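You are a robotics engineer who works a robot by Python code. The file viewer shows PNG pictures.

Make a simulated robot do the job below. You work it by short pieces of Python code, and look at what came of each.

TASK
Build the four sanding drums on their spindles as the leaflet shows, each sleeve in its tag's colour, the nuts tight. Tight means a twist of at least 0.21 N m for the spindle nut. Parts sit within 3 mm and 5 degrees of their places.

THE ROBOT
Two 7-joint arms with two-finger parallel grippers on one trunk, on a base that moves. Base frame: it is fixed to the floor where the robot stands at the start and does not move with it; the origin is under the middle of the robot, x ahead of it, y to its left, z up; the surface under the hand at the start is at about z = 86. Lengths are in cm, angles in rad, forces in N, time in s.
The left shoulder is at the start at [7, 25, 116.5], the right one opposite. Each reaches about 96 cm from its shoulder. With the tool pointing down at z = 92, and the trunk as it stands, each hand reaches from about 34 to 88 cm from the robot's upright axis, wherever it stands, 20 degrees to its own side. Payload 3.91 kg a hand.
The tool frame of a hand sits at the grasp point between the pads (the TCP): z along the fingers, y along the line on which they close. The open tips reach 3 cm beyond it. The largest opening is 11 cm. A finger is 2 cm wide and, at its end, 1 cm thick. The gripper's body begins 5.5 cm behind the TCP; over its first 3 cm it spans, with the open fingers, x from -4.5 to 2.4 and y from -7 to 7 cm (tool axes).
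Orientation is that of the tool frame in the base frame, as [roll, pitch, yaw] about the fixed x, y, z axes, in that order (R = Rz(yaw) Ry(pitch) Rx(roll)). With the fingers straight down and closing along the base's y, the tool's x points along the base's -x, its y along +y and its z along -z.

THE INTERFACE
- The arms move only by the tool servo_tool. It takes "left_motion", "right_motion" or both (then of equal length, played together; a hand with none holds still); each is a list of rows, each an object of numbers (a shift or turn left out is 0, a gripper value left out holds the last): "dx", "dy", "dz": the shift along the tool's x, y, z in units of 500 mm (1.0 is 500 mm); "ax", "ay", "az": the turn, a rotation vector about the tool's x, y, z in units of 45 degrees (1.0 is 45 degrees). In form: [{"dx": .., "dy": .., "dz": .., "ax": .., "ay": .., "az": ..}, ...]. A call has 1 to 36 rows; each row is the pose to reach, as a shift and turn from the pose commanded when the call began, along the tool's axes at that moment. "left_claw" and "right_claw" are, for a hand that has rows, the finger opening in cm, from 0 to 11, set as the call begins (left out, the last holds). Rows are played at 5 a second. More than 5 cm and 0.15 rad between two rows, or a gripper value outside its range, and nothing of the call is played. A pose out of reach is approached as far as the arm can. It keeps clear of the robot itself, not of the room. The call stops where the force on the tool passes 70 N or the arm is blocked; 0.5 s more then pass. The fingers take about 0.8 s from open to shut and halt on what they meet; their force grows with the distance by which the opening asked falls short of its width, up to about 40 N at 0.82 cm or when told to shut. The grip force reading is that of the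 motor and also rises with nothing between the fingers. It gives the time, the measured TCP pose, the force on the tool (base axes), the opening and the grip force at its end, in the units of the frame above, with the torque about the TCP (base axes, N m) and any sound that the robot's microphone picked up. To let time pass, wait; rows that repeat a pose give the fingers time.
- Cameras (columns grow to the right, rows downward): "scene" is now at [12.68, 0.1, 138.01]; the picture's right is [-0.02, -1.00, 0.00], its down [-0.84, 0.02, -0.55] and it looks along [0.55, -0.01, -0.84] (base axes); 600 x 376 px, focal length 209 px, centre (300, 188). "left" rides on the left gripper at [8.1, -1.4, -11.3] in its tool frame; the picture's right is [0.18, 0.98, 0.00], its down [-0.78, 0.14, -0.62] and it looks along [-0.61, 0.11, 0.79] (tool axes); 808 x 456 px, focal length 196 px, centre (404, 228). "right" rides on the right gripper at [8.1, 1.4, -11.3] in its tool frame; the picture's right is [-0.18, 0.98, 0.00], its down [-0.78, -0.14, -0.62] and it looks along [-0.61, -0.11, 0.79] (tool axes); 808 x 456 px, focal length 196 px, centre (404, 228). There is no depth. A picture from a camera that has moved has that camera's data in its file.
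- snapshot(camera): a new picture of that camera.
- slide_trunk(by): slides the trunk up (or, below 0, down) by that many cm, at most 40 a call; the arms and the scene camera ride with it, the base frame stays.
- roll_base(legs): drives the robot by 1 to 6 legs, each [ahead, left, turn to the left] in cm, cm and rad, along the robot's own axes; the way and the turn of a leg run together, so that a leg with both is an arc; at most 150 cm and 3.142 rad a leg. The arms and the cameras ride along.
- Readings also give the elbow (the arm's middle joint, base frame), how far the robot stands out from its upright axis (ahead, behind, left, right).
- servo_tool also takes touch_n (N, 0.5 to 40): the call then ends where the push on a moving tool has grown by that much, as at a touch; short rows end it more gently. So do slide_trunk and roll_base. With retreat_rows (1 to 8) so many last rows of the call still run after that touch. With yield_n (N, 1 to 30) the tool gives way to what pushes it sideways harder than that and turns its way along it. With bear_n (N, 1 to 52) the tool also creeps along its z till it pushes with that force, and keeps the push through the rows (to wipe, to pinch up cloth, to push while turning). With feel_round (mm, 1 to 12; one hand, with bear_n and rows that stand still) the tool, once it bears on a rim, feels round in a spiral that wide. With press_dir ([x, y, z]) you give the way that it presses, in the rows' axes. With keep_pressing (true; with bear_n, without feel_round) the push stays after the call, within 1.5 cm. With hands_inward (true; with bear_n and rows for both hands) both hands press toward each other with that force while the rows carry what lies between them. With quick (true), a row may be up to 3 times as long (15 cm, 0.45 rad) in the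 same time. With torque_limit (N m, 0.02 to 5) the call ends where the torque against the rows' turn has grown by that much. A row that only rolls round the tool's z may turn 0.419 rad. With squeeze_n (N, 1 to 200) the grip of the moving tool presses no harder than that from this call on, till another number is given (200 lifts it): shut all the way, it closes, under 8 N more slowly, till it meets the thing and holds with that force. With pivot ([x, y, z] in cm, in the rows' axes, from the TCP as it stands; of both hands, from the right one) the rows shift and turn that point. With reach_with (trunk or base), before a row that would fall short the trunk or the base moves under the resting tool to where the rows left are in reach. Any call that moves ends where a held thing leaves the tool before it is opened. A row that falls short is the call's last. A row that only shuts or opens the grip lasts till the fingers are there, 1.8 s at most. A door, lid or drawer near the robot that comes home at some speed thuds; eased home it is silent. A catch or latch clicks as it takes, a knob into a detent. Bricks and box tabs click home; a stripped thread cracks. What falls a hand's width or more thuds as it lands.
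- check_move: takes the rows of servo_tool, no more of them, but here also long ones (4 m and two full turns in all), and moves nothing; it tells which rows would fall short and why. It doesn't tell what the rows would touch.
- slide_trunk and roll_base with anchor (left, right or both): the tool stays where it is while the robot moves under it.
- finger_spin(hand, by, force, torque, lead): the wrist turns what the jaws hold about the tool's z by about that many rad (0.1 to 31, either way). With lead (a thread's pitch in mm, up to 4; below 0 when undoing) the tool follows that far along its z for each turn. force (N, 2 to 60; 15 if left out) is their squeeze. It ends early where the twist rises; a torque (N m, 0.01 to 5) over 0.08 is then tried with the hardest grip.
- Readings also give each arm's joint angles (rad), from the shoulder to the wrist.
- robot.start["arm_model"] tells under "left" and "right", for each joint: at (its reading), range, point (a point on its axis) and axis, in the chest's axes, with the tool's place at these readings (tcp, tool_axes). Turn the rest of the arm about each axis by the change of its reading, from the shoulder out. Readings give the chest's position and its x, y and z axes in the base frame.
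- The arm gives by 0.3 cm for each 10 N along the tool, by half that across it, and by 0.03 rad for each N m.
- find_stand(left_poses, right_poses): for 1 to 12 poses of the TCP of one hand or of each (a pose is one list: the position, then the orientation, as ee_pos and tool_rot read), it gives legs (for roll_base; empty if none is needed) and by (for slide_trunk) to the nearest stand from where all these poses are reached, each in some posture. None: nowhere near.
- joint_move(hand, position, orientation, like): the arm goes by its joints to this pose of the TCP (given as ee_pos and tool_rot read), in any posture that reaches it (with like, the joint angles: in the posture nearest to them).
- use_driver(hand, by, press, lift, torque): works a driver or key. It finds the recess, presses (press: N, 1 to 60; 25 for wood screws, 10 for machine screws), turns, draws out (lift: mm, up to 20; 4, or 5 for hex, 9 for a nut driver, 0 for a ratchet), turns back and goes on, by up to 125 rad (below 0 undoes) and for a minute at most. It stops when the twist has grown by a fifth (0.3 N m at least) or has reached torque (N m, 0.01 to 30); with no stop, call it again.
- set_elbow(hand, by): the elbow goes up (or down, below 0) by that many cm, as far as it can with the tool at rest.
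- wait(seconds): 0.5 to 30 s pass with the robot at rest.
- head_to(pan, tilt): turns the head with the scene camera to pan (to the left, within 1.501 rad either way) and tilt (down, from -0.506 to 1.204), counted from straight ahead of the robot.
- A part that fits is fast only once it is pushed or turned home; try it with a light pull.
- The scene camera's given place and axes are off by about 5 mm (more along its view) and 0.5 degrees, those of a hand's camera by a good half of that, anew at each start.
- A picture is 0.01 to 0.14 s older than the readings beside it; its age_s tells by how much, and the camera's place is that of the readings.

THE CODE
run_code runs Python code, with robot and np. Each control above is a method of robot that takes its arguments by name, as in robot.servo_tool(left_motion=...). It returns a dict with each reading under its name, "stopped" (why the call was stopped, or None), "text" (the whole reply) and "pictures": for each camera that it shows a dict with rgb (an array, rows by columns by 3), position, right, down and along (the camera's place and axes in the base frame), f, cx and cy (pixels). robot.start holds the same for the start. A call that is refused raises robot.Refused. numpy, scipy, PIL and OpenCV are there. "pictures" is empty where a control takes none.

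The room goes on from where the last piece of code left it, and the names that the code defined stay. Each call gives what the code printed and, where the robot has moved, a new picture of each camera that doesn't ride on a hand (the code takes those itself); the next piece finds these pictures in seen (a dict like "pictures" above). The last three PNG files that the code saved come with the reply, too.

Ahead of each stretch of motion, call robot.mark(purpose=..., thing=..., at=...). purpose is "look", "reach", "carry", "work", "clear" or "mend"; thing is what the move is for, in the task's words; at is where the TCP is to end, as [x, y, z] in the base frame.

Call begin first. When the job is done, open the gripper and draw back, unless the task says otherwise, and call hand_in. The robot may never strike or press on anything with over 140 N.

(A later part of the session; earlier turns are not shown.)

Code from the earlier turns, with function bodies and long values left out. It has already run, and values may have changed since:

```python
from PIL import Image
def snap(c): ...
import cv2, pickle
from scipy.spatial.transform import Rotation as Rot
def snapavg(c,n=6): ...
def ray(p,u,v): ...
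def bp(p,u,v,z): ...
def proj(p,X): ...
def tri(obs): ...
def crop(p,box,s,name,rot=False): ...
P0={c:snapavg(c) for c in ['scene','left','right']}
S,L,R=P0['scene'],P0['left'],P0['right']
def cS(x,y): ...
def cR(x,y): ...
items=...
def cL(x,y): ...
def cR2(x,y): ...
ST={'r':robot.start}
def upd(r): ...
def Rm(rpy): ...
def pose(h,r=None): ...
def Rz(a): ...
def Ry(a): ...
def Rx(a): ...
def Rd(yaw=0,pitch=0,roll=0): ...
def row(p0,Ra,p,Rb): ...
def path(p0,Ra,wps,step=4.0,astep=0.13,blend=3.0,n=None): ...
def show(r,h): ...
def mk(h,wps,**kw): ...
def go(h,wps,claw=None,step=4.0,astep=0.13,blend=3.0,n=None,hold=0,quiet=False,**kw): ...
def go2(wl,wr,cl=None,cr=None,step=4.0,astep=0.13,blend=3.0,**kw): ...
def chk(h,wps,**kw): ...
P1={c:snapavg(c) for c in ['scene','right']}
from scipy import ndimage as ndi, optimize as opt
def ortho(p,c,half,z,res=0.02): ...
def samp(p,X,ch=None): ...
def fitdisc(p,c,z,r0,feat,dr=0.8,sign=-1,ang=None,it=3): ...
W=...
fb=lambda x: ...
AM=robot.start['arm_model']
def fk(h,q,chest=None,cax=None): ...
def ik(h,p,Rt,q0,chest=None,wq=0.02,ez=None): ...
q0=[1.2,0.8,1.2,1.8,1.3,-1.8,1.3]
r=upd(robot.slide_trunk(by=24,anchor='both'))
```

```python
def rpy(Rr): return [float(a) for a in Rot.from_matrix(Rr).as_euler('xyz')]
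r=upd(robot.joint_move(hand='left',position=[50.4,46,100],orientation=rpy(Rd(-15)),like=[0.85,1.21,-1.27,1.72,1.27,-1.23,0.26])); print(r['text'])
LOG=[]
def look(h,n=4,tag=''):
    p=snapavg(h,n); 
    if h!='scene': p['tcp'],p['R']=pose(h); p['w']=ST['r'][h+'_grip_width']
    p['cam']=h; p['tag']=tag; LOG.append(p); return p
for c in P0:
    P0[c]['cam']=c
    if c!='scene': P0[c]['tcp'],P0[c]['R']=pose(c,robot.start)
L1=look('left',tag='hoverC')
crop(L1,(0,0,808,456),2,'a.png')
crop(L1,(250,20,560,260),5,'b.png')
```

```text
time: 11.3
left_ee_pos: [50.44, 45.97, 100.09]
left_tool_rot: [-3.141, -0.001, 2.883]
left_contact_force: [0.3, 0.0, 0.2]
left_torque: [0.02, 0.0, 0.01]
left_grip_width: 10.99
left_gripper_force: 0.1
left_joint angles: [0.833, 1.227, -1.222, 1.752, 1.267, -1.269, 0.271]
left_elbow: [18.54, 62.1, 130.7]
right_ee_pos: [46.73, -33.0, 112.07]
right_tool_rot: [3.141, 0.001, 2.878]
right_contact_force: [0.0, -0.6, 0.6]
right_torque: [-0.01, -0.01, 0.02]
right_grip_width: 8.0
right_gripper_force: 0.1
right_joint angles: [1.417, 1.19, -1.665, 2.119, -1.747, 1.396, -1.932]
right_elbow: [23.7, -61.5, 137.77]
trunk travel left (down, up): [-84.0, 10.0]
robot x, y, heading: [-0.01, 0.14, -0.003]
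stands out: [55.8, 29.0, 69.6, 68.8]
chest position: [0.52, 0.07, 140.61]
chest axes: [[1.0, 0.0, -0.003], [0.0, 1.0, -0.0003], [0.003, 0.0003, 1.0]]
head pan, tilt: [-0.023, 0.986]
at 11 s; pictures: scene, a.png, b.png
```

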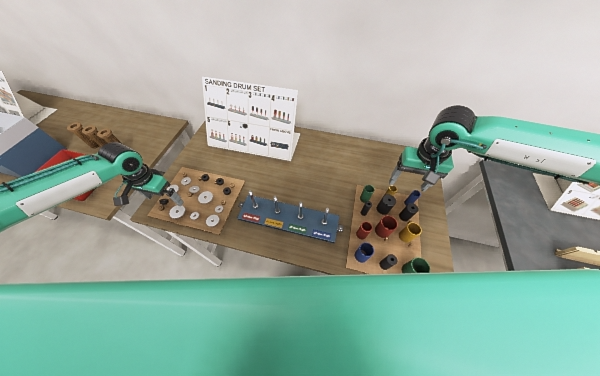

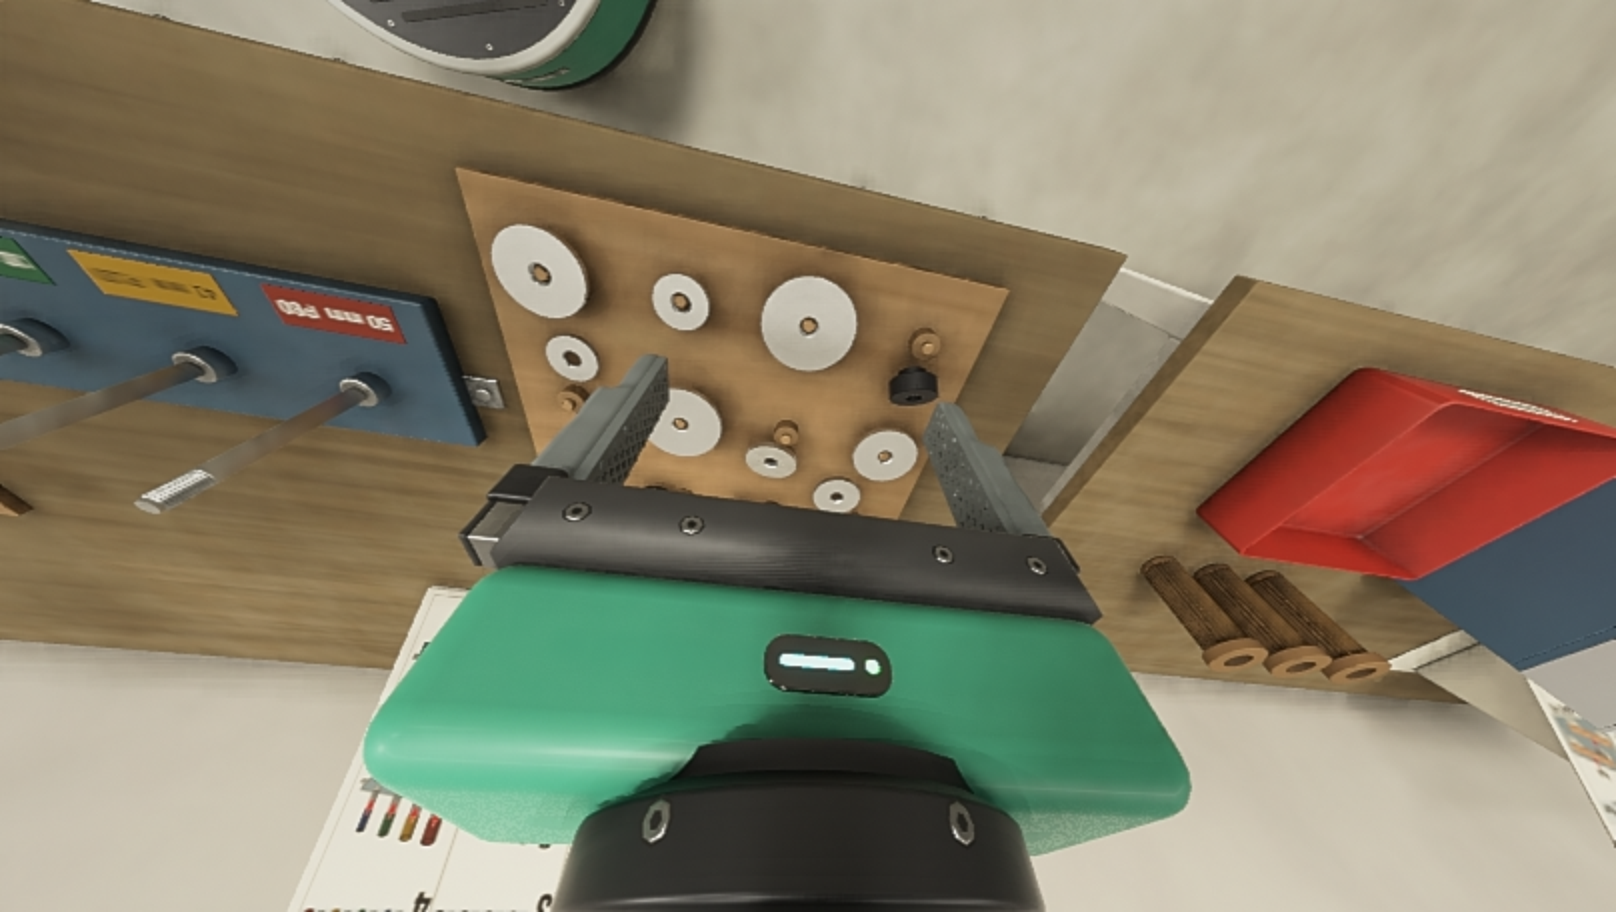

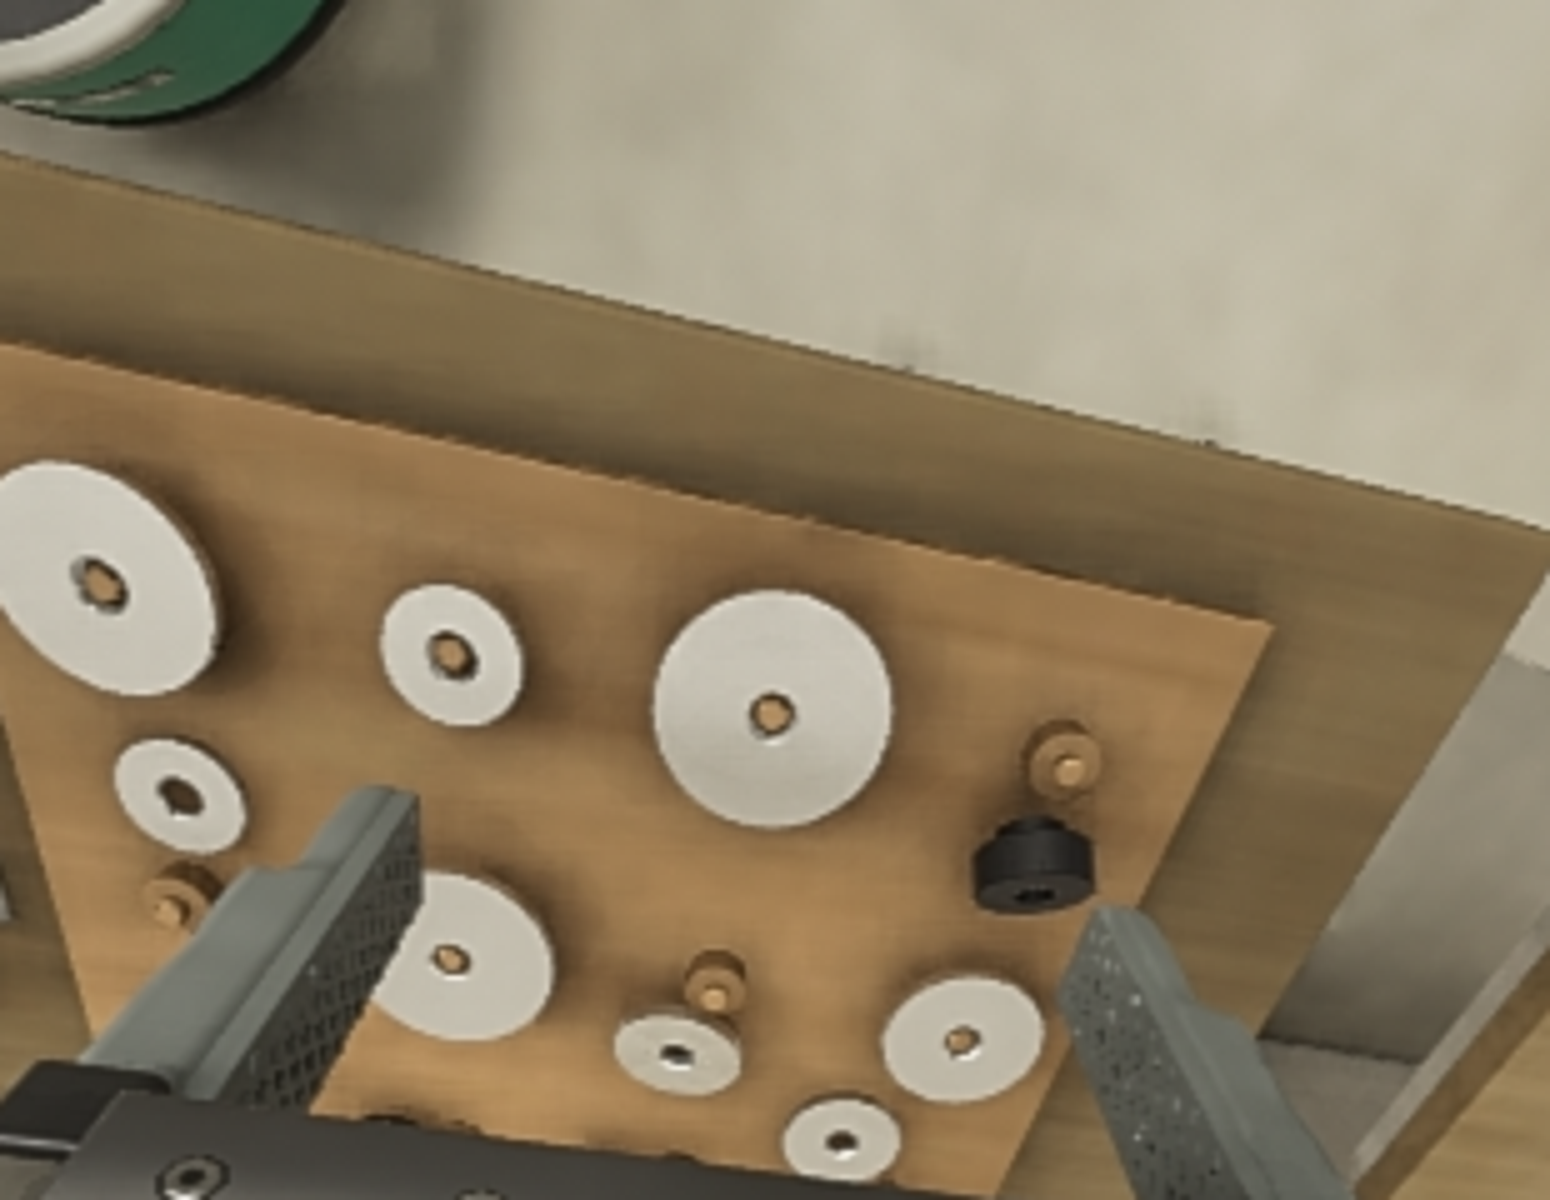

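```python
crop(L1,(0,100,260,270),6,'a.png')
crop(L1,(365,125,485,265),10,'b.png')
for k,c in W.items():
    o=[]
    for p in (L,L1):
        cc,r,e=fitdisc(p,c,c[2],{'A':2.35,'G':2.35,'B':1.55,'D':1.55,'C':2.8,'E':2.8,'F':1.95,'H':1.95}[k],fb,dr=0.6); o.append((cc.round(2).tolist(),round(2*r,3).item(),round(e,3).item()))
    print(k,o)
print(fitdisc(L1,(50.4,46),88.5,0.58,fb,dr=0.25,sign=1))
print(fitdisc(L1,(48.5,38.8),88.5,0.58,fb,dr=0.25,sign=1))
print(fitdisc(L1,(46.4,31.6),88.5,0.58,fb,dr=0.25,sign=1))
for p in (L,L1,R):
    Rt=p['R']; print(Rt.T@(p['position']-p['tcp']), (Rt.T@np.array([p['right'],p['down'],p['along']]).T).T.round(4).tolist())
```

```text
A [([46.37, 31.59], 4.77, 0.02), ([46.31, 31.65], 4.732, 0.009)]
B [([48.45, 38.86], 3.155, 0.015), ([48.39, 38.91], 3.117, 0.009)]
C [([50.34, 46.0], 5.607, 0.025), ([50.28, 46.04], 5.559, 0.01)]
D [([51.63, 30.48], 3.095, 0.029), ([51.55, 30.6], 3.13, 0.011)]
E [([56.51, 36.49], 5.625, 0.029), ([56.42, 36.6], 5.586, 0.024)]
F [([60.7, 42.24], 3.401, 0.088), ([60.56, 42.22], 3.188, 0.136)]
G [([60.5, 50.89], 4.729, 0.029), ([60.36, 50.88], 4.664, 0.012)]
H [([65.34, 47.18], 3.865, 0.03), ([65.13, 47.21], 3.874, 0.022)]
(array([50.25428015, 46.0327116 ]), np.float64(0.5289398639306789), np.float64(0.011257090606039799))
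(array([48.34679621, 38.91922921]), np.float64(0.5468733860345563), np.float64(0.019599581552675993))
(array([46.28507404, 31.72842872]), np.float64(0.5556456932750569), np.float64(0.014968740479442022))
[  8.22591388  -1.37652952 -11.17139236] [[0.1764, 0.9843, -0.0001], [-0.7738, 0.1386, -0.6181], [-0.6085, 0.109, 0.7861]]
[  8.13379337  -1.48283414 -11.21099498] [[0.178, 0.9841, -0.0006], [-0.7765, 0.14, -0.6144], [-0.6045, 0.1098, 0.7889]]
[  7.98215914   1.26713116 -11.39405609] [[-0.1787, 0.9839, -0.0016], [-0.7758, -0.142, -0.6149], [-0.6052, -0.1087, 0.7887]]
at 11 s; pictures: a.png, b.png
```

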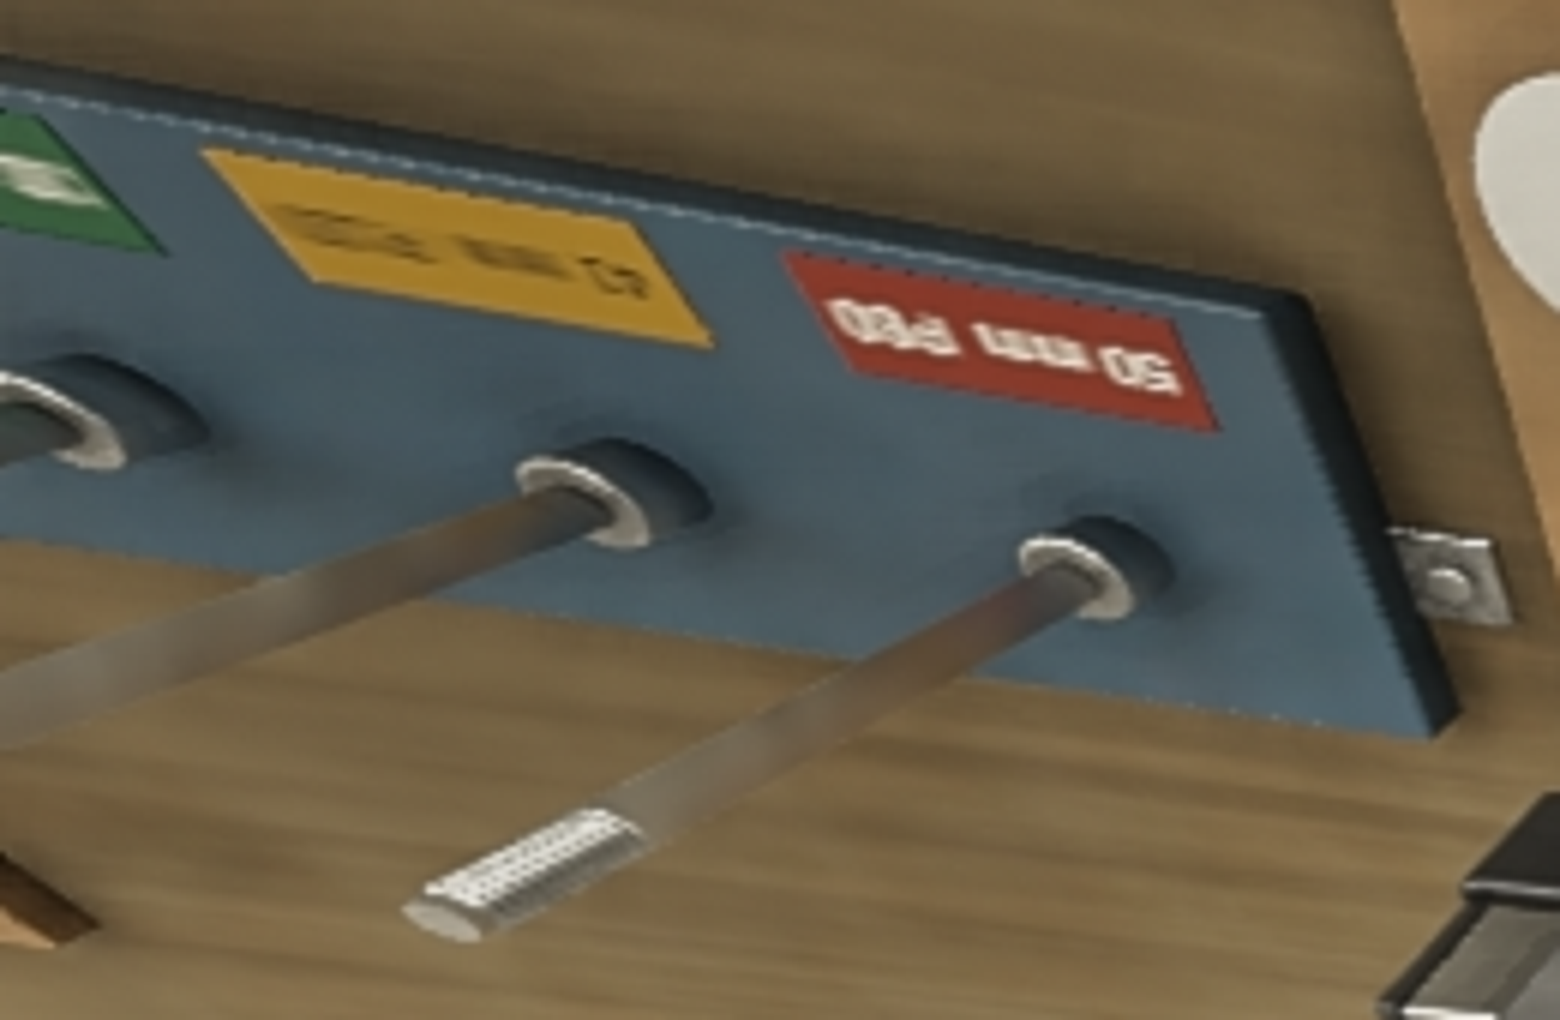

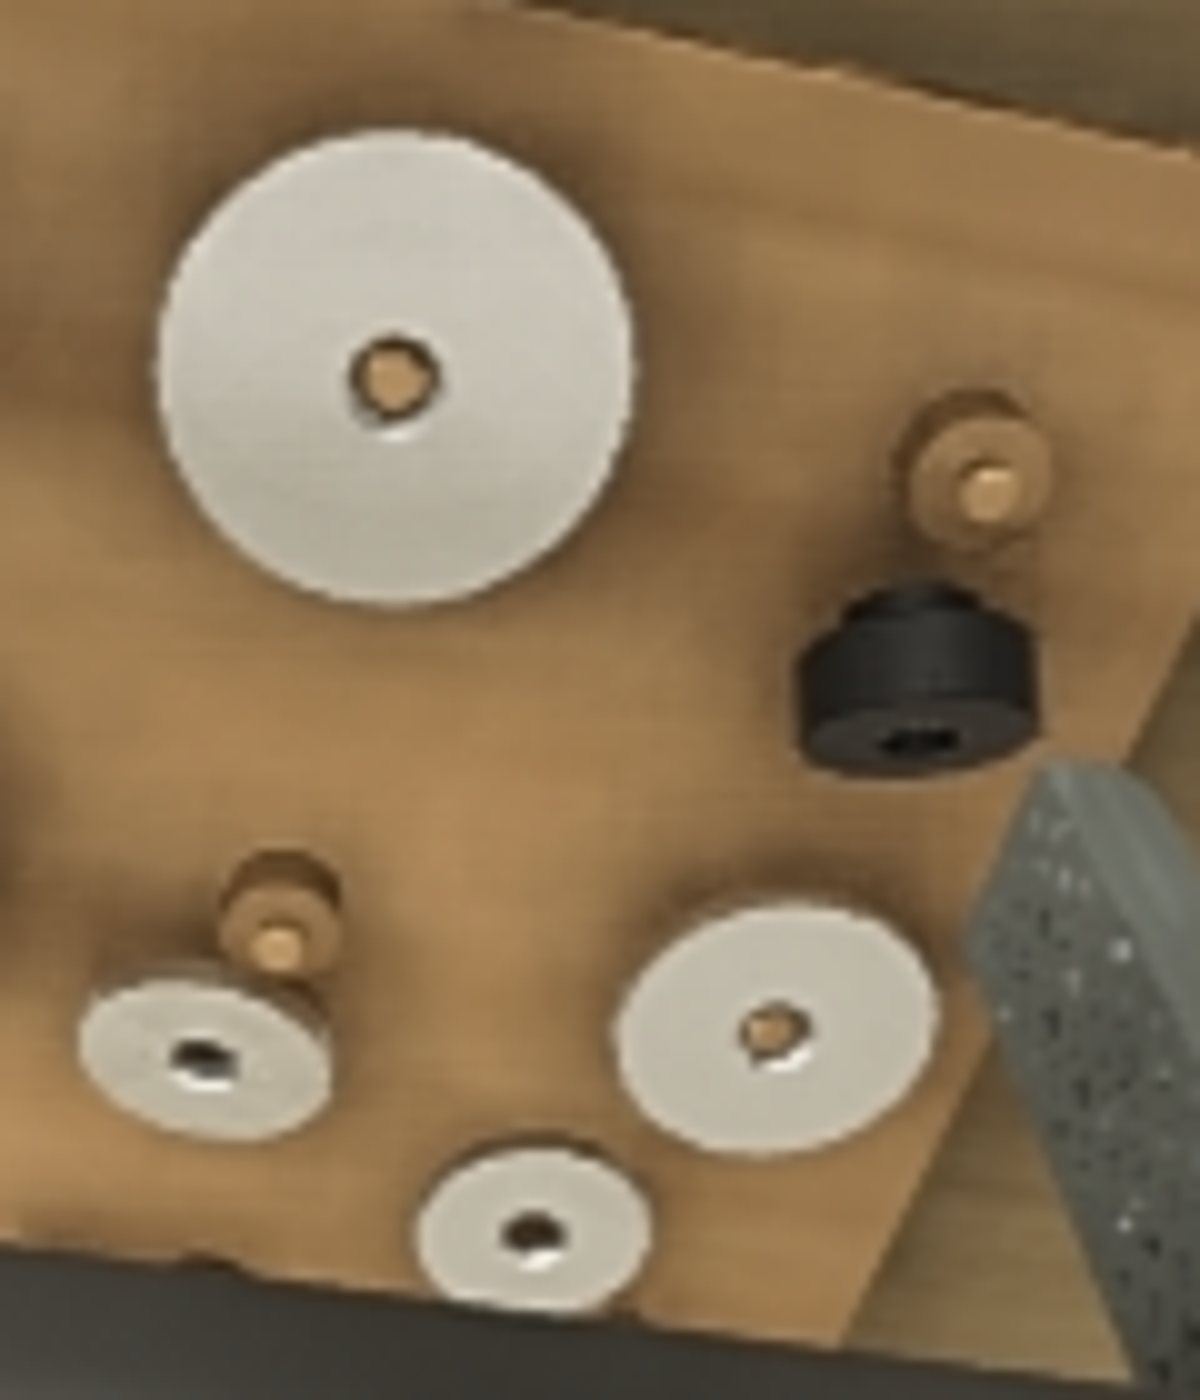

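```python
r=robot.snapshot(camera='right'); print(r['text']); print({k:v for k,v in r['pictures']['right'].items() if k!='rgb'})
print({k:v for k,v in P1['right'].items() if k!='rgb'})
print({k:v for k,v in L1.items() if k!='rgb'})
R2=look('right',tag='hoverR'); S2=look('scene')
crop(R2,(480,0,808,110),5,'a.png')
crop(R2,(290,0,490,230),6,'b.png')
```

```text
taken
{'position': array([ 39.56, -29.54, 123.28]), 'right': array([0.4282, 0.9036, 0.002 ]), 'down': array([ 0.7114, -0.3385,  0.616 ]), 'along': array([ 0.5573, -0.2623, -0.7878]), 'f': 195.7, 'cx': 404.0, 'cy': 228.0, 'age_s': 0.013}
{'position': array([ 39.46, -29.48, 123.25]), 'right': array([0.428 , 0.9037, 0.0022]), 'down': array([ 0.7107, -0.3381,  0.617 ]), 'along': array([ 0.5583, -0.2626, -0.787 ]), 'f': 195.7, 'cx': 404.0, 'cy': 228.0, 'age_s': 0.022}
{'position': array([ 42.21,  46.62, 111.31]), 'right': array([7.960e-02, 9.969e-01, 2.000e-04]), 'down': array([ 0.7872, -0.063 ,  0.6135]), 'along': array([ 0.6116, -0.0487, -0.7896]), 'f': 195.7, 'cx': 404.0, 'cy': 228.0, 'age_s': 0.047, 'tcp': array([ 50.44,  45.97, 100.09]), 'R': array([[-9.66750339e-01,  2.55719634e-01, -1.11830401e-03],
       [ 2.55720124e-01,  9.66750804e-01, -3.17228147e-04],
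       [ 9.99999833e-04, -5.92653259e-04, -9.99999324e-01]]), 'w': 10.99, 'cam': 'left', 'tag': 'hoverC'}
at 11 s; pictures: a.png, b.png
```

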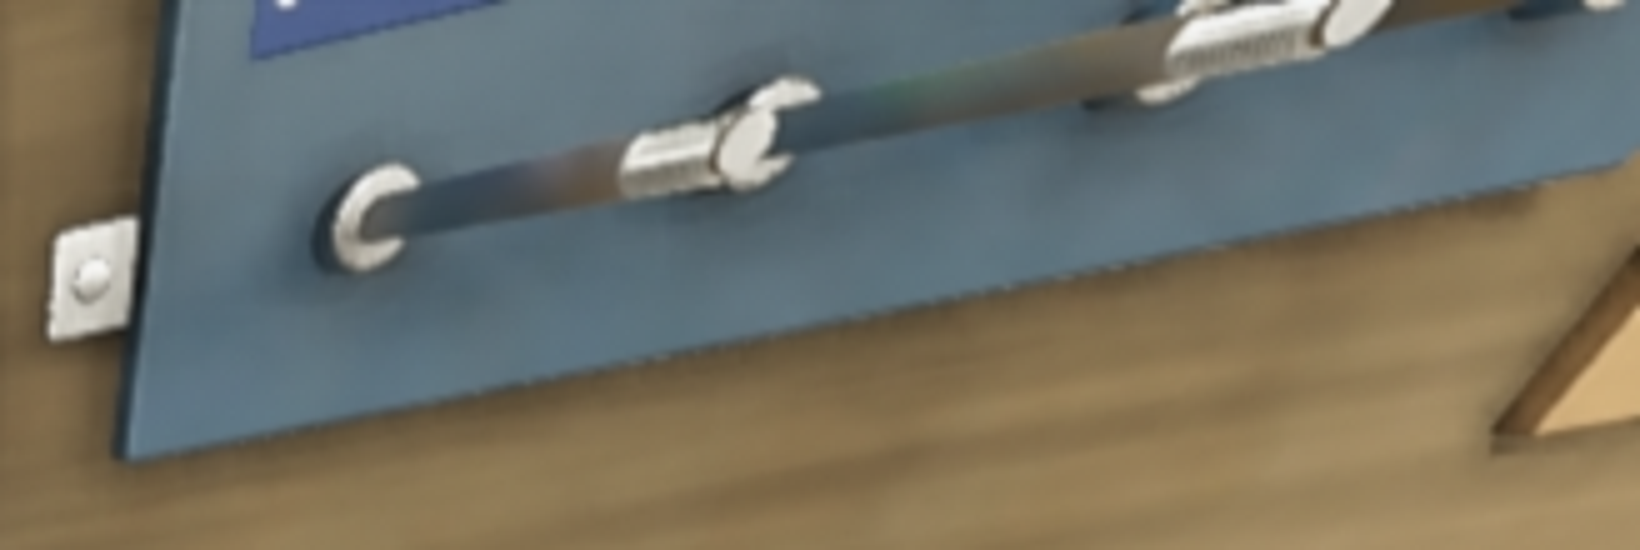

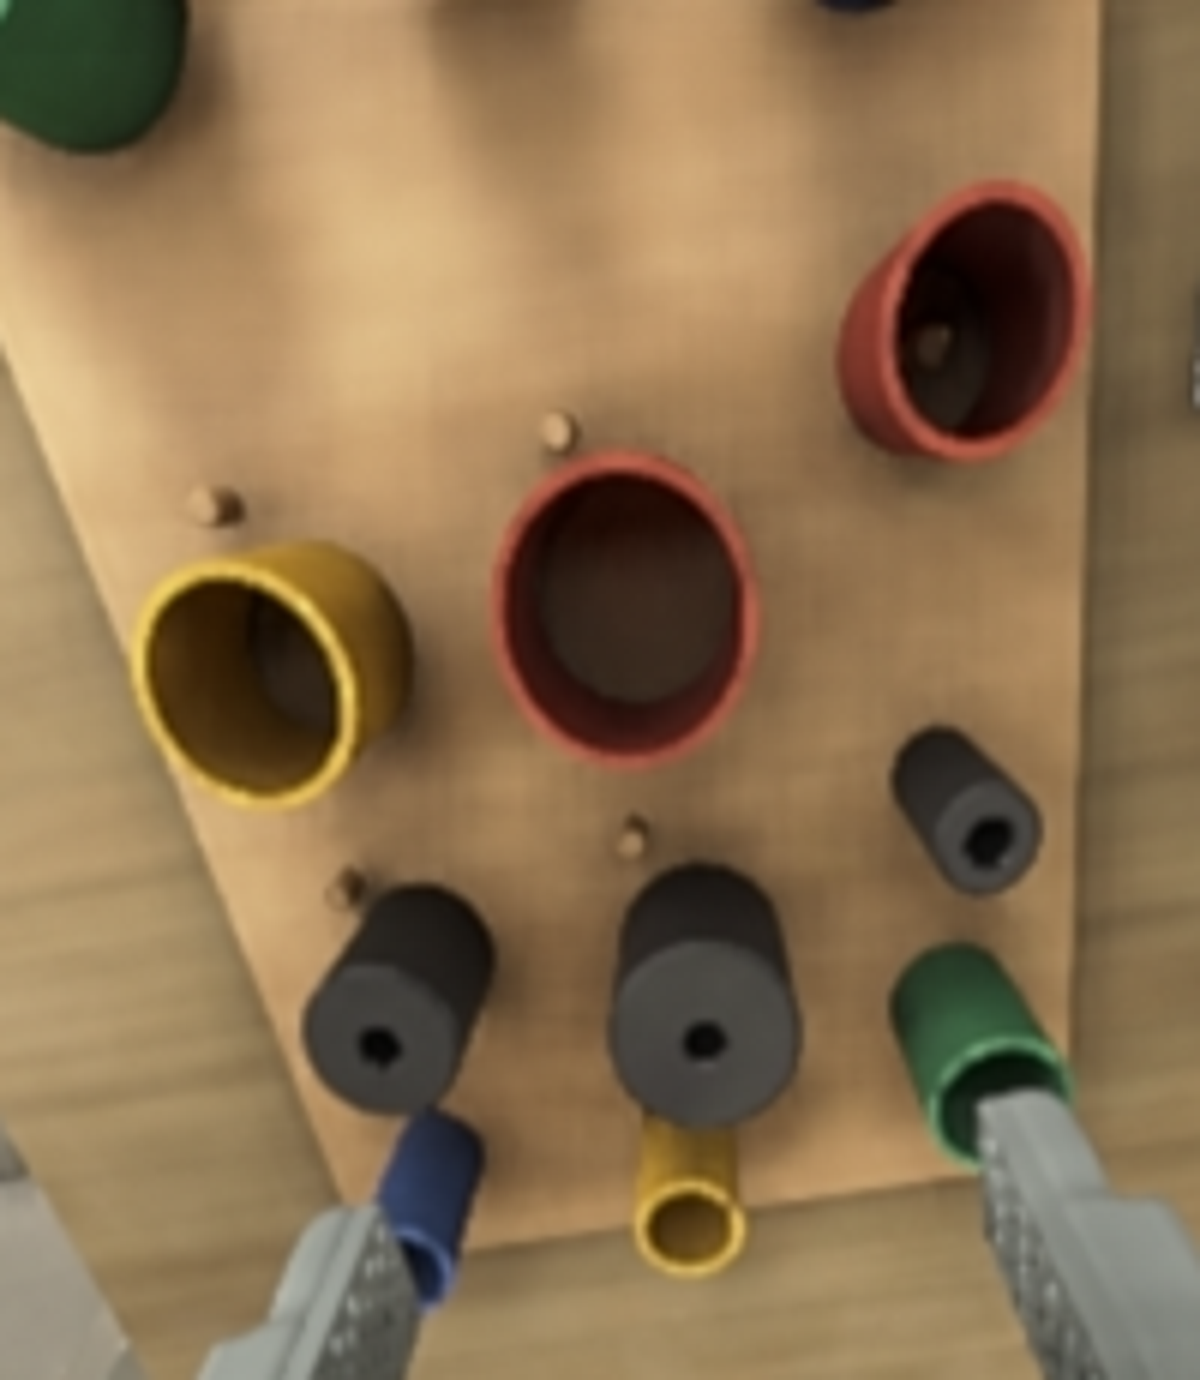

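```python
R1=P1['right']; R1['cam']='right'; S1=P1['scene']; S1['cam']='scene'
fw=np.array([0.9636,-0.2672]); lf=np.array([0.2672,0.9636])
for uv in [(780,250),(1173,322),(1221,432),(852,371),(200,148),(627,217),(715,349),(314,280),(1264,316),(1432,738)]:
    X=bp(L1,uv[0]/6,100+uv[1]/6,87.9)[:2]-[48.63,3.1]; print(uv,(X@fw).round(2),(X@lf).round(2))
MOUNT={c:np.zeros(6) for c in ['left','right','scene']}
def cal(p,m=None,d=None):
    "camera with mount correction m (shift, rotvec in camera axes) and extra correction d in the same axes"
    m=MOUNT[p['cam']] if m is None else m
    if d is not None: m=m+d
    C=np.array([p['right'],p['down'],p['along']],float).T
    U,_,Vt=np.linalg.svd(C); C=U@Vt
    q=dict(p); q['position']=np.array(p['position'])+C@m[:3]; C2=C@Rot.from_rotvec(m[3:]).as_matrix()
    q['right'],q['down'],q['along']=C2.T; return q
def seg(a,b,n):
    t=np.linspace(0.12,0.88,n)[:,None]; a=np.array(a,float);b=np.array(b,float)
    return a+(b-a)*t, np.tile((b-a)/np.linalg.norm(b-a),(n,1))
def circ(c,r,n=24,Rr=np.eye(3),a=None):
    a=np.arange(n)*2*np.pi/n if a is None else a
    return np.array(c)+r*np.stack([np.cos(a),np.sin(a),0*a],-1)@Rr.T, np.stack([-np.sin(a),np.cos(a),0*a],-1)@Rr.T
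FX=dict(x=48.63,y=3.1,z=87.9,yaw=-15.5,s=9.2,tl=3.2,t0=-5.7,t1=-3.4,pl=18.9,p0=-6.3,p1=4.4,ch=1.1,cr=0.95,th=11.6,tr=0.42)
def spin(i,F=None):
    F=F or FX; return np.array([F['x'],F['y'],F['z']])+Rz(F['yaw'])@np.array([0,(1.5-i)*F['s'],0])
def fixmodel(F):
    out={}
    for i in range(4):
        u=(1.5-i)*F['s']; a,b=u-F['tl'],u+F['tl']
        e=[seg((F['t0'],a,0),(F['t0'],b,0),10),seg((F['t1'],a,0),(F['t1'],b,0),10),seg((F['t0'],a,0),(F['t1'],a,0),6),seg((F['t0'],b,0),(F['t1'],b,0),6)]
        out[f'tag{i}']=(np.vstack([x[0] for x in e]),np.vstack([x[1] for x in e]))
        out[f'col{i}']=circ((0,u,F['ch']),F['cr'])
        out[f'tip{i}']=circ((0,u,F['th']),F['tr'],16)
    out['back']=seg((F['p1'],-F['pl'],0),(F['p1'],F['pl'],0),40)
    out['sideL']=seg((F['p0'],F['pl'],0),(F['p1'],F['pl'],0),12)
    out['sideR']=seg((F['p0'],-F['pl'],0),(F['p1'],-F['pl'],0),12)
    Q=Rz(F['yaw']); o=np.array([F['x'],F['y'],F['z']])
    return {k:(X@Q.T+o,T@Q.T) for k,(X,T) in out.items()}
def edges(p,X,T,w=2.0,thr=6,pol=0):
    uv=proj(p,X); t=proj(p,X+0.01*T)-uv; t/=np.linalg.norm(t,axis=1,keepdims=True); n=np.stack([t[:,1],-t[:,0]],-1)
    s=np.arange(-w-1.5,w+1.51,0.1); im=p['rgb'].astype(np.float32)
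    v=0
    for o in (-0.7,0,0.7):
        q=(uv[:,None]+n[:,None]*s[None,:,None]+o*t[:,None]-0.5).astype(np.float32)
        v=v+cv2.remap(im,q[...,0],q[...,1],cv2.INTER_CUBIC,borderMode=cv2.BORDER_REPLICATE)/3
    g=ndi.gaussian_filter1d(v,4,axis=1,order=1,mode='nearest')*10
    m=np.linalg.norm(g,axis=2) if pol==0 else pol*g.sum(2)/1.73
    m=m[:,15:-15]; ss=s[15:-15]; k=m.argmax(1); st=m[np.arange(len(k)),k]
    H,Wd=im.shape[:2]
    ok=(k>0)&(k<len(ss)-1)&(st>thr)&(uv[:,0]>3)&(uv[:,0]<Wd-3)&(uv[:,1]>3)&(uv[:,1]<H-3)&((X-p['position'])@p['along']>2)
    return uv+n*ss[k][:,None],n,ok
def overlay(p,pts,box,s,name,col=(255,0,255)):
    from PIL import ImageDraw
    im=Image.fromarray(p['rgb']).crop(box); im=im.resize((int(im.width*s),int(im.height*s)),Image.BICUBIC); d=ImageDraw.Draw(im)
    for X in pts:
        for u,v in (proj(p,np.atleast_2d(X))-box[:2])*s: d.ellipse([u-1.5,v-1.5,u+1.5,v+1.5],fill=col)
    if name: im.save(name)
    return im
M=fixmodel(FX)
overlay(L1,[v[0] for v in M.values()],(0,100,260,270),6,'a.png')
overlay(R2,[v[0] for v in M.values()],(480,0,808,110),5,'b.png')
overlay(R,[v[0] for v in M.values()],(285,110,505,210),7,'c.png')
```

```text
(780, 250) -6.21 10.99
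(1173, 322) -6.14 17.64
(1221, 432) -3.88 17.61
(852, 371) -3.87 10.91
(200, 148) -6.21 1.92
(627, 217) -6.33 8.59
(715, 349) -3.85 8.52
(314, 280) -3.9 1.91
(1264, 316) -6.61 19.43
(1432, 738) 3.77 19.39
at 11 s; pictures: a.png, b.png, c.png
```

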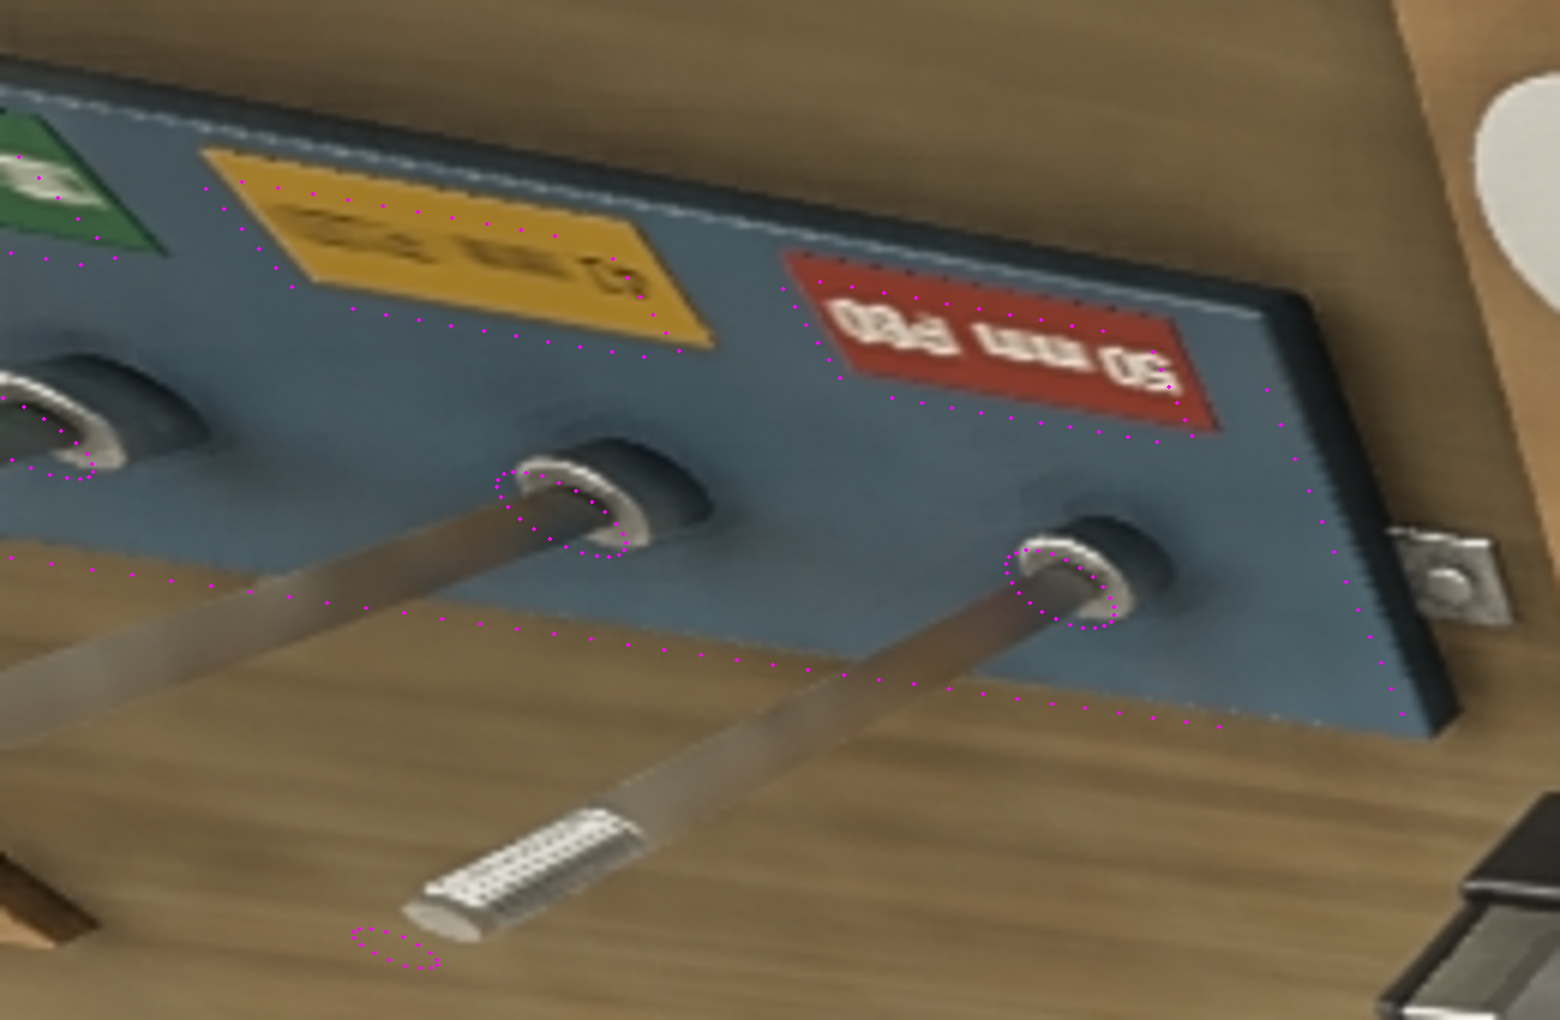

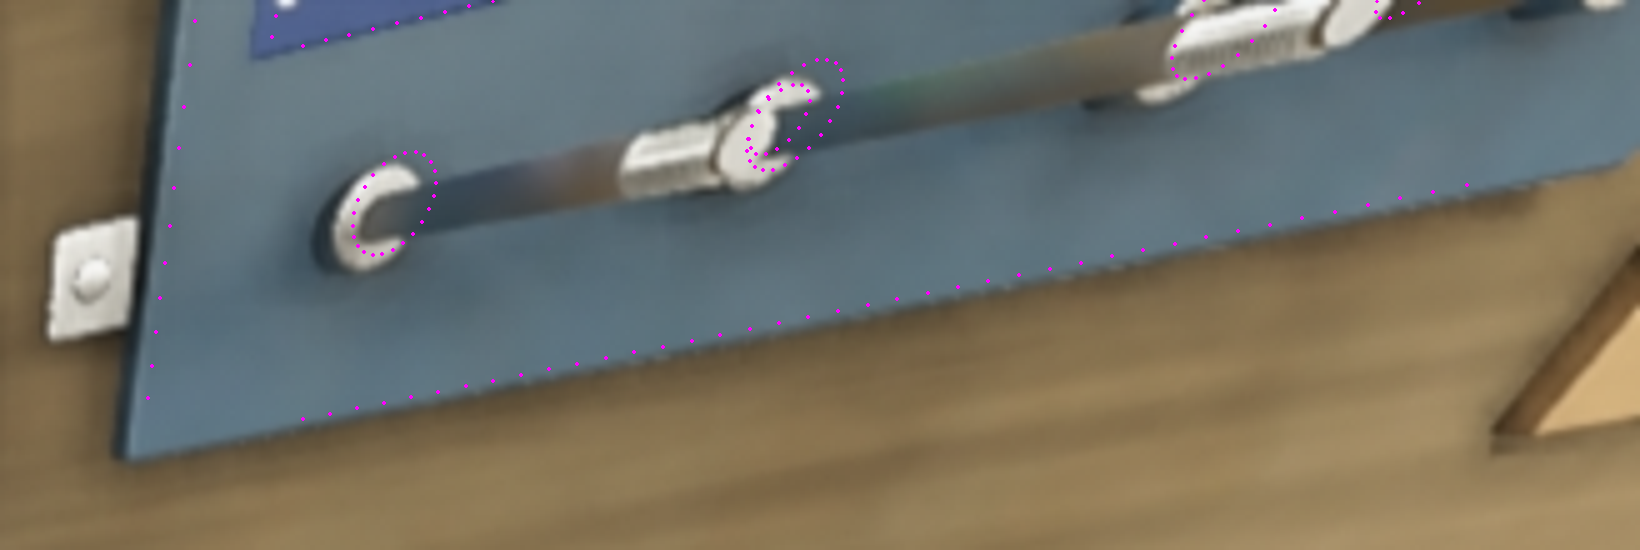

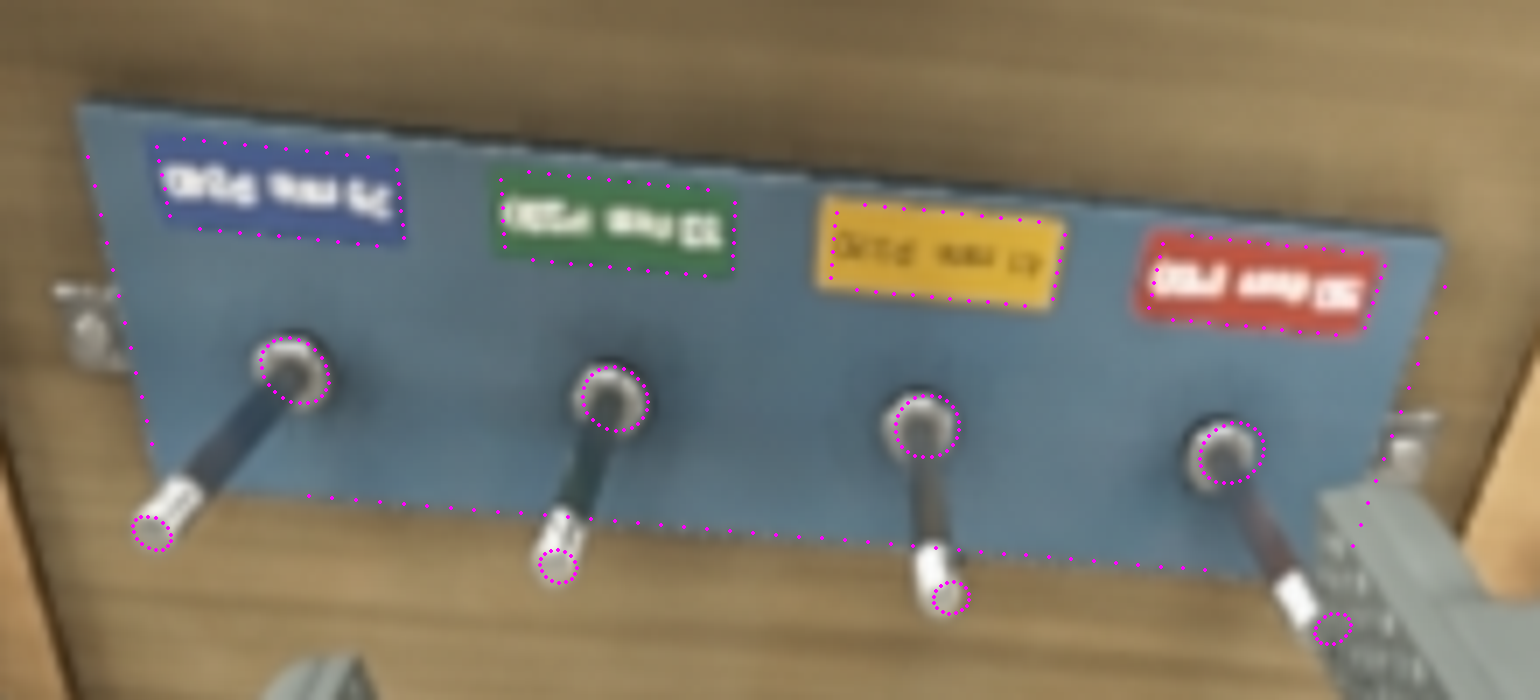

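```python
def fixpts(F):
    o={}
    for i in range(4):
        u=(1.5-i)*F['s']; a,b=u-F['tl'],u+F['tl']
        for n,v in zip('abcd',[(F['t0'],a,0),(F['t0'],b,0),(F['t1'],b,0),(F['t1'],a,0)]): o[f't{i}{n}']=v
        o[f'c{i}']=(0,u,F['ch']); o[f'p{i}']=(0,u,F['th'])
    o['FL']=(F['p0'],F['pl'],0);o['FR']=(F['p0'],-F['pl'],0);o['BL']=(F['p1'],F['pl'],0);o['BR']=(F['p1'],-F['pl'],0)
    Q=Rz(F['yaw']); c=np.array([F['x'],F['y'],F['z']])
    return {k:c+Q@np.array(v) for k,v in o.items()}
OBS=[]
def add(p,org,s,d,sig=0.5):
    for k,(x,y) in d.items(): OBS.append((p,k,org[0]+x/s,org[1]+y/s,sig))
def tg(i,l): return {f't{i}{n}':v for n,v in zip('abcd',l)}
add(L1,(0,100),6,{**tg(0,[(780,250),(1173,322),(1221,432),(852,371)]),**tg(1,[(200,148),(627,217),(715,349),(314,280)]),'t2c':(171,257),'FL':(1264,316),'BL':(1432,738),'c0':(1075,577),'c1':(583,503),'p0':(441,920)})
add(R2,(480,0),5,{'t3d':(251,61),'BR':(128,461),'c3':(377,218),'c2':(770,132),'p3':(748,143)})
add(R,(285,110),7,{**tg(3,[(145,131),(403,157),(408,247),(163,225)]),**tg(2,[(488,166),(738,191),(732,280),(495,257)]),**tg(1,[(820,195),(1067,219),(1051,311),(815,288)]),**tg(0,[(1148,229),(1385,253),(1362,337),(1132,317)]),'FR':(77,104),'FL':(1443,240),'c3':(290,372),'c2':(608,400),'c1':(918,428),'c0':(1220,456),'p3':(154,531),'p2':(553,566),'p1':(940,598)})
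add(L,(0,0),5,{'p0':(963,742),'p1':(607,607),'p2':(187,448),'c0':(1172,668),'c1':(905,558),'c2':(603,433),'c3':(256,286),'FL':(1332,568),'BL':(1322,806),**tg(0,[(1086,472),(1281,558),(1279,619),(1090,535)]),**tg(1,[(788,335),(1012,433),(1021,503),(804,409)]),**tg(2,[(452,181),(707,294),(727,375),(484,266)]),'t3c':(385,220),'t3d':(101,96)})
add(S,(205,130),8,{'p0':(213,88),'p1':(487,140),'p2':(774,197),'p3':(1074,253),'c0':(288,293),'c1':(524,345),'c2':(772,398),'c3':(1027,450),'FL':(97,421),'FR':(1143,654),'BL':(225,203),'BR':(1185,400)})
WR={'A':2.35,'G':2.35,'B':1.55,'D':1.55,'C':2.8,'E':2.8,'F':1.95,'H':1.95}
PT={}
for k,c in W.items():
    if k=='F': continue
    PT['w'+k]=np.array(c)
    for p,off in ((L,(0,0)),(L1,(-.1,0)),(R,(.25,0)),(S,(0.9,1.2))):
        cc,r,e=fitdisc(p,np.array(c[:2])+off,c[2],WR[k],fb,dr=0.6); u,v=proj(p,[*cc,c[2]]); OBS.append((p,'w'+k,u,v,0.25))
for k,(a,b) in items.items():
    PT[k]=tri([(S,355+a[0]/8,125+a[1]/8),(R,35+b[0]/5,40+b[1]/5)])[0]
    add(S,(355,125),8,{k:a}); add(R,(35,40),5,{k:b},1.0)
add(R2,(290,0),6,{'drum_big':(705,1040),'drum_41':(380,1046),'drum_small':(988,838),'yellow_s':(691,1227)})
def BA(obs,views):
    fk_=[k for k in FX if k not in('cr','tr')]; pk=list(PT); cams=['left','right','scene']
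    x0=np.r_[[FX[k] for k in fk_],np.concatenate([MOUNT[c] for c in cams]),np.concatenate([PT[k] for k in pk]),np.zeros(6*len(views))]
    def un(x):
        F=dict(FX); F.update(zip(fk_,x)); i=len(fk_); Mo={c:x[i+6*j:i+6*j+6] for j,c in enumerate(cams)}; i+=18
        Pt={k:x[i+3*j:i+3*j+3] for j,k in enumerate(pk)}; i+=3*len(pk); return F,Mo,Pt,x[i:].reshape(-1,6)
    def f(x):
        F,Mo,Pt,D=un(x); A={**fixpts(F),**Pt}; Q={id(p):cal(p,Mo[p['cam']],D[j]) for j,p in enumerate(views)}
        e=[(proj(Q[id(p)],A[k])-[u,v])/s for p,k,u,v,s in obs]
        e+=[Mo[c]/np.array([.3,.3,.3,.005,.005,.005])/(2 if c=='scene' else 1) for c in cams]
        e.append((D/np.array([.03,.03,.03,.0007,.0007,.0007])).ravel())
        return np.concatenate(e)
    s=opt.least_squares(f,x0,loss='soft_l1',x_scale='jac'); F,Mo,Pt,D=un(s.x)
    cov=np.linalg.inv(s.jac.T@s.jac); sd=np.sqrt(np.diag(cov))
    print('rms',np.sqrt(np.mean(s.fun**2))); print({k:round(float(v),2) for k,v in F.items()}); print('sd',sd[:4].round(3))
    for j,c in enumerate(cams): print(c,Mo[c].round(4),sd[len(fk_)+6*j:len(fk_)+6*j+6].round(4))
    print(D.round(4)); return F,Mo,Pt,s
F,Mo,Pt,s=BA(OBS,[L,L1,R,R2,S])
for k,v in Pt.items(): print(k,v.round(2))
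```

```text
rms 0.5211302648912592
{'x': 48.64, 'y': 3.13, 'z': 87.5, 'yaw': -15.47, 's': 9.17, 'tl': 3.39, 't0': -5.9, 't1': -3.52, 'pl': 18.93, 'p0': -6.33, 'p1': 4.39, 'ch': 1.16, 'cr': 0.95, 'th': 11.58, 'tr': 0.42}
sd [0.198 0.184 0.257 0.124]
left [-0.0331  0.0779 -0.2922 -0.0008  0.006  -0.0006] [0.202  0.2046 0.2595 0.0021 0.0023 0.0018]
right [ 0.1539 -0.171  -0.0235  0.0006  0.0025 -0.0016] [0.1876 0.2234 0.2298 0.0026 0.0022 0.0018]
scene [ 0.1688  0.1971  1.0861 -0.0046 -0.0015 -0.0032] [0.2063 0.294  0.2382 0.0043 0.0026 0.002 ]
[[-0.0118 -0.0089 -0.0026  0.0002 -0.0001 -0.0001]
 [ 0.0114  0.0098  0.0005 -0.0003  0.0002  0.0001]
 [ 0.0086  0.0028 -0.0021  0.      0.0001  0.    ]
 [-0.0071 -0.0043  0.0019 -0.     -0.     -0.    ]
 [ 0.0004  0.0005  0.0013 -0.     -0.     -0.    ]]
wA [46.3  31.75 88.62]
wB [48.38 38.99 88.64]
wC [50.28 46.16 88.67]
wD [51.59 30.67 87.66]
wE [56.47 36.68 88.63]
wG [60.47 51.1  88.67]
wH [65.35 47.41 87.66]
green_s [ 55.43 -27.57  94.52]
yellow_s [ 55.23 -36.44  94.6 ]
drum_big [ 50.35 -33.77  94.73]
drum_41 [ 46.97 -41.29  94.72]
drum_small [ 48.76 -25.96  94.69]
red_s [ 40.2  -23.43  94.74]
red_b [ 41.37 -31.43  94.77]
yellow_b [ 39.12 -39.33  94.67]
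blue_b [ 32.44 -21.93  94.82]
drum33 [ 29.23 -29.26  94.75]
green_b [ 26.95 -37.4   94.66]
at 11 s; pictures: none, as the robot has not moved
```

```python
FX.update(F); PT.update(Pt); MOUNT.update(Mo)
NOM={}
def nomcam(h):
    s=-1 if h=='left' else 1
    al=np.array([-0.6055,-s*0.1093,0.7883]); ri=np.array([-s*0.1777,0.9841,0]); al/=np.linalg.norm(al); ri-=al*(al@ri); ri/=np.linalg.norm(ri)
    return np.array([8.1,s*1.4,-11.3]),np.array([ri,np.cross(al,ri),al]).T
for h in ('left','right'): NOM[h]=nomcam(h); print(NOM[h])
def toolpose(p):
    "tool pose from the camera data of the picture"
    t,Cn=NOM[p['cam']]; C=np.array([p['right'],p['down'],p['along']],float).T; U,_,Vt=np.linalg.svd(C); C=U@Vt
    Rt=C@Cn.T; return np.array(p['position'])-Rt@t,Rt
def toolcam(p):
    "calibrated camera expressed in the tool frame"
    t,Cn=NOM[p['cam']]; q=dict(p); q['position']=t; q['right'],q['down'],q['along']=Cn.T; return cal(q)
for p in (L,L1,R,R2): print(toolpose(p)[0].round(2),p['tcp'],np.round(rpy(toolpose(p)[1]),4))
def fing(w):
    X=[]
    for s in (-1,1):
        for x in (-1,1): X.append(np.stack(np.broadcast_arrays(x,s*w/2,np.arange(-3,3.01,0.5)),-1))
        X.append(np.stack(np.broadcast_arrays(np.arange(-1,1.01,0.25),s*w/2,3),-1))
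        X.append(np.stack(np.broadcast_arrays(1,s*(w/2+np.arange(0,1.01,0.25)),3),-1))
    return X
overlay(toolcam(L1),fing(10.99),(270,160,540,280),6,'a.png')
overlay(toolcam(R2),fing(8.0),(290,160,540,280),6,'b.png')
```

```text
(array([  8.1,  -1.4, -11.3]), array([[ 1.77676000e-01, -7.75756826e-01, -6.05501929e-01],
       [ 9.84089040e-01,  1.40079248e-01,  1.09300348e-01],
       [ 2.77636850e-05, -6.15287860e-01,  7.88302511e-01]]))
(array([  8.1,   1.4, -11.3]), array([[-1.77676000e-01, -7.75756826e-01, -6.05501929e-01],
       [ 9.84089040e-01, -1.40079248e-01, -1.09300348e-01],
       [-2.77636850e-05, -6.15287860e-01,  7.88302511e-01]]))
[ 44.52  50.81 121.57] [ 44.6   50.79 121.67] [-3.1407e+00  1.5000e-03 -3.1403e+00]
[50.37 45.91 99.99] [ 50.44  45.97 100.09] [-3.1414e+00 -2.2000e-03  2.8833e+00]
[ 42.1    6.17 116.95] [ 41.99   6.29 116.86] [ 3.1415e+00 -1.3000e-03  3.1399e+00]
[ 47.03 -32.99 111.99] [ 46.73 -33.   112.07] [3.1398e+00 1.2000e-03 2.8777e+00]
at 11 s; pictures: a.png, b.png
```

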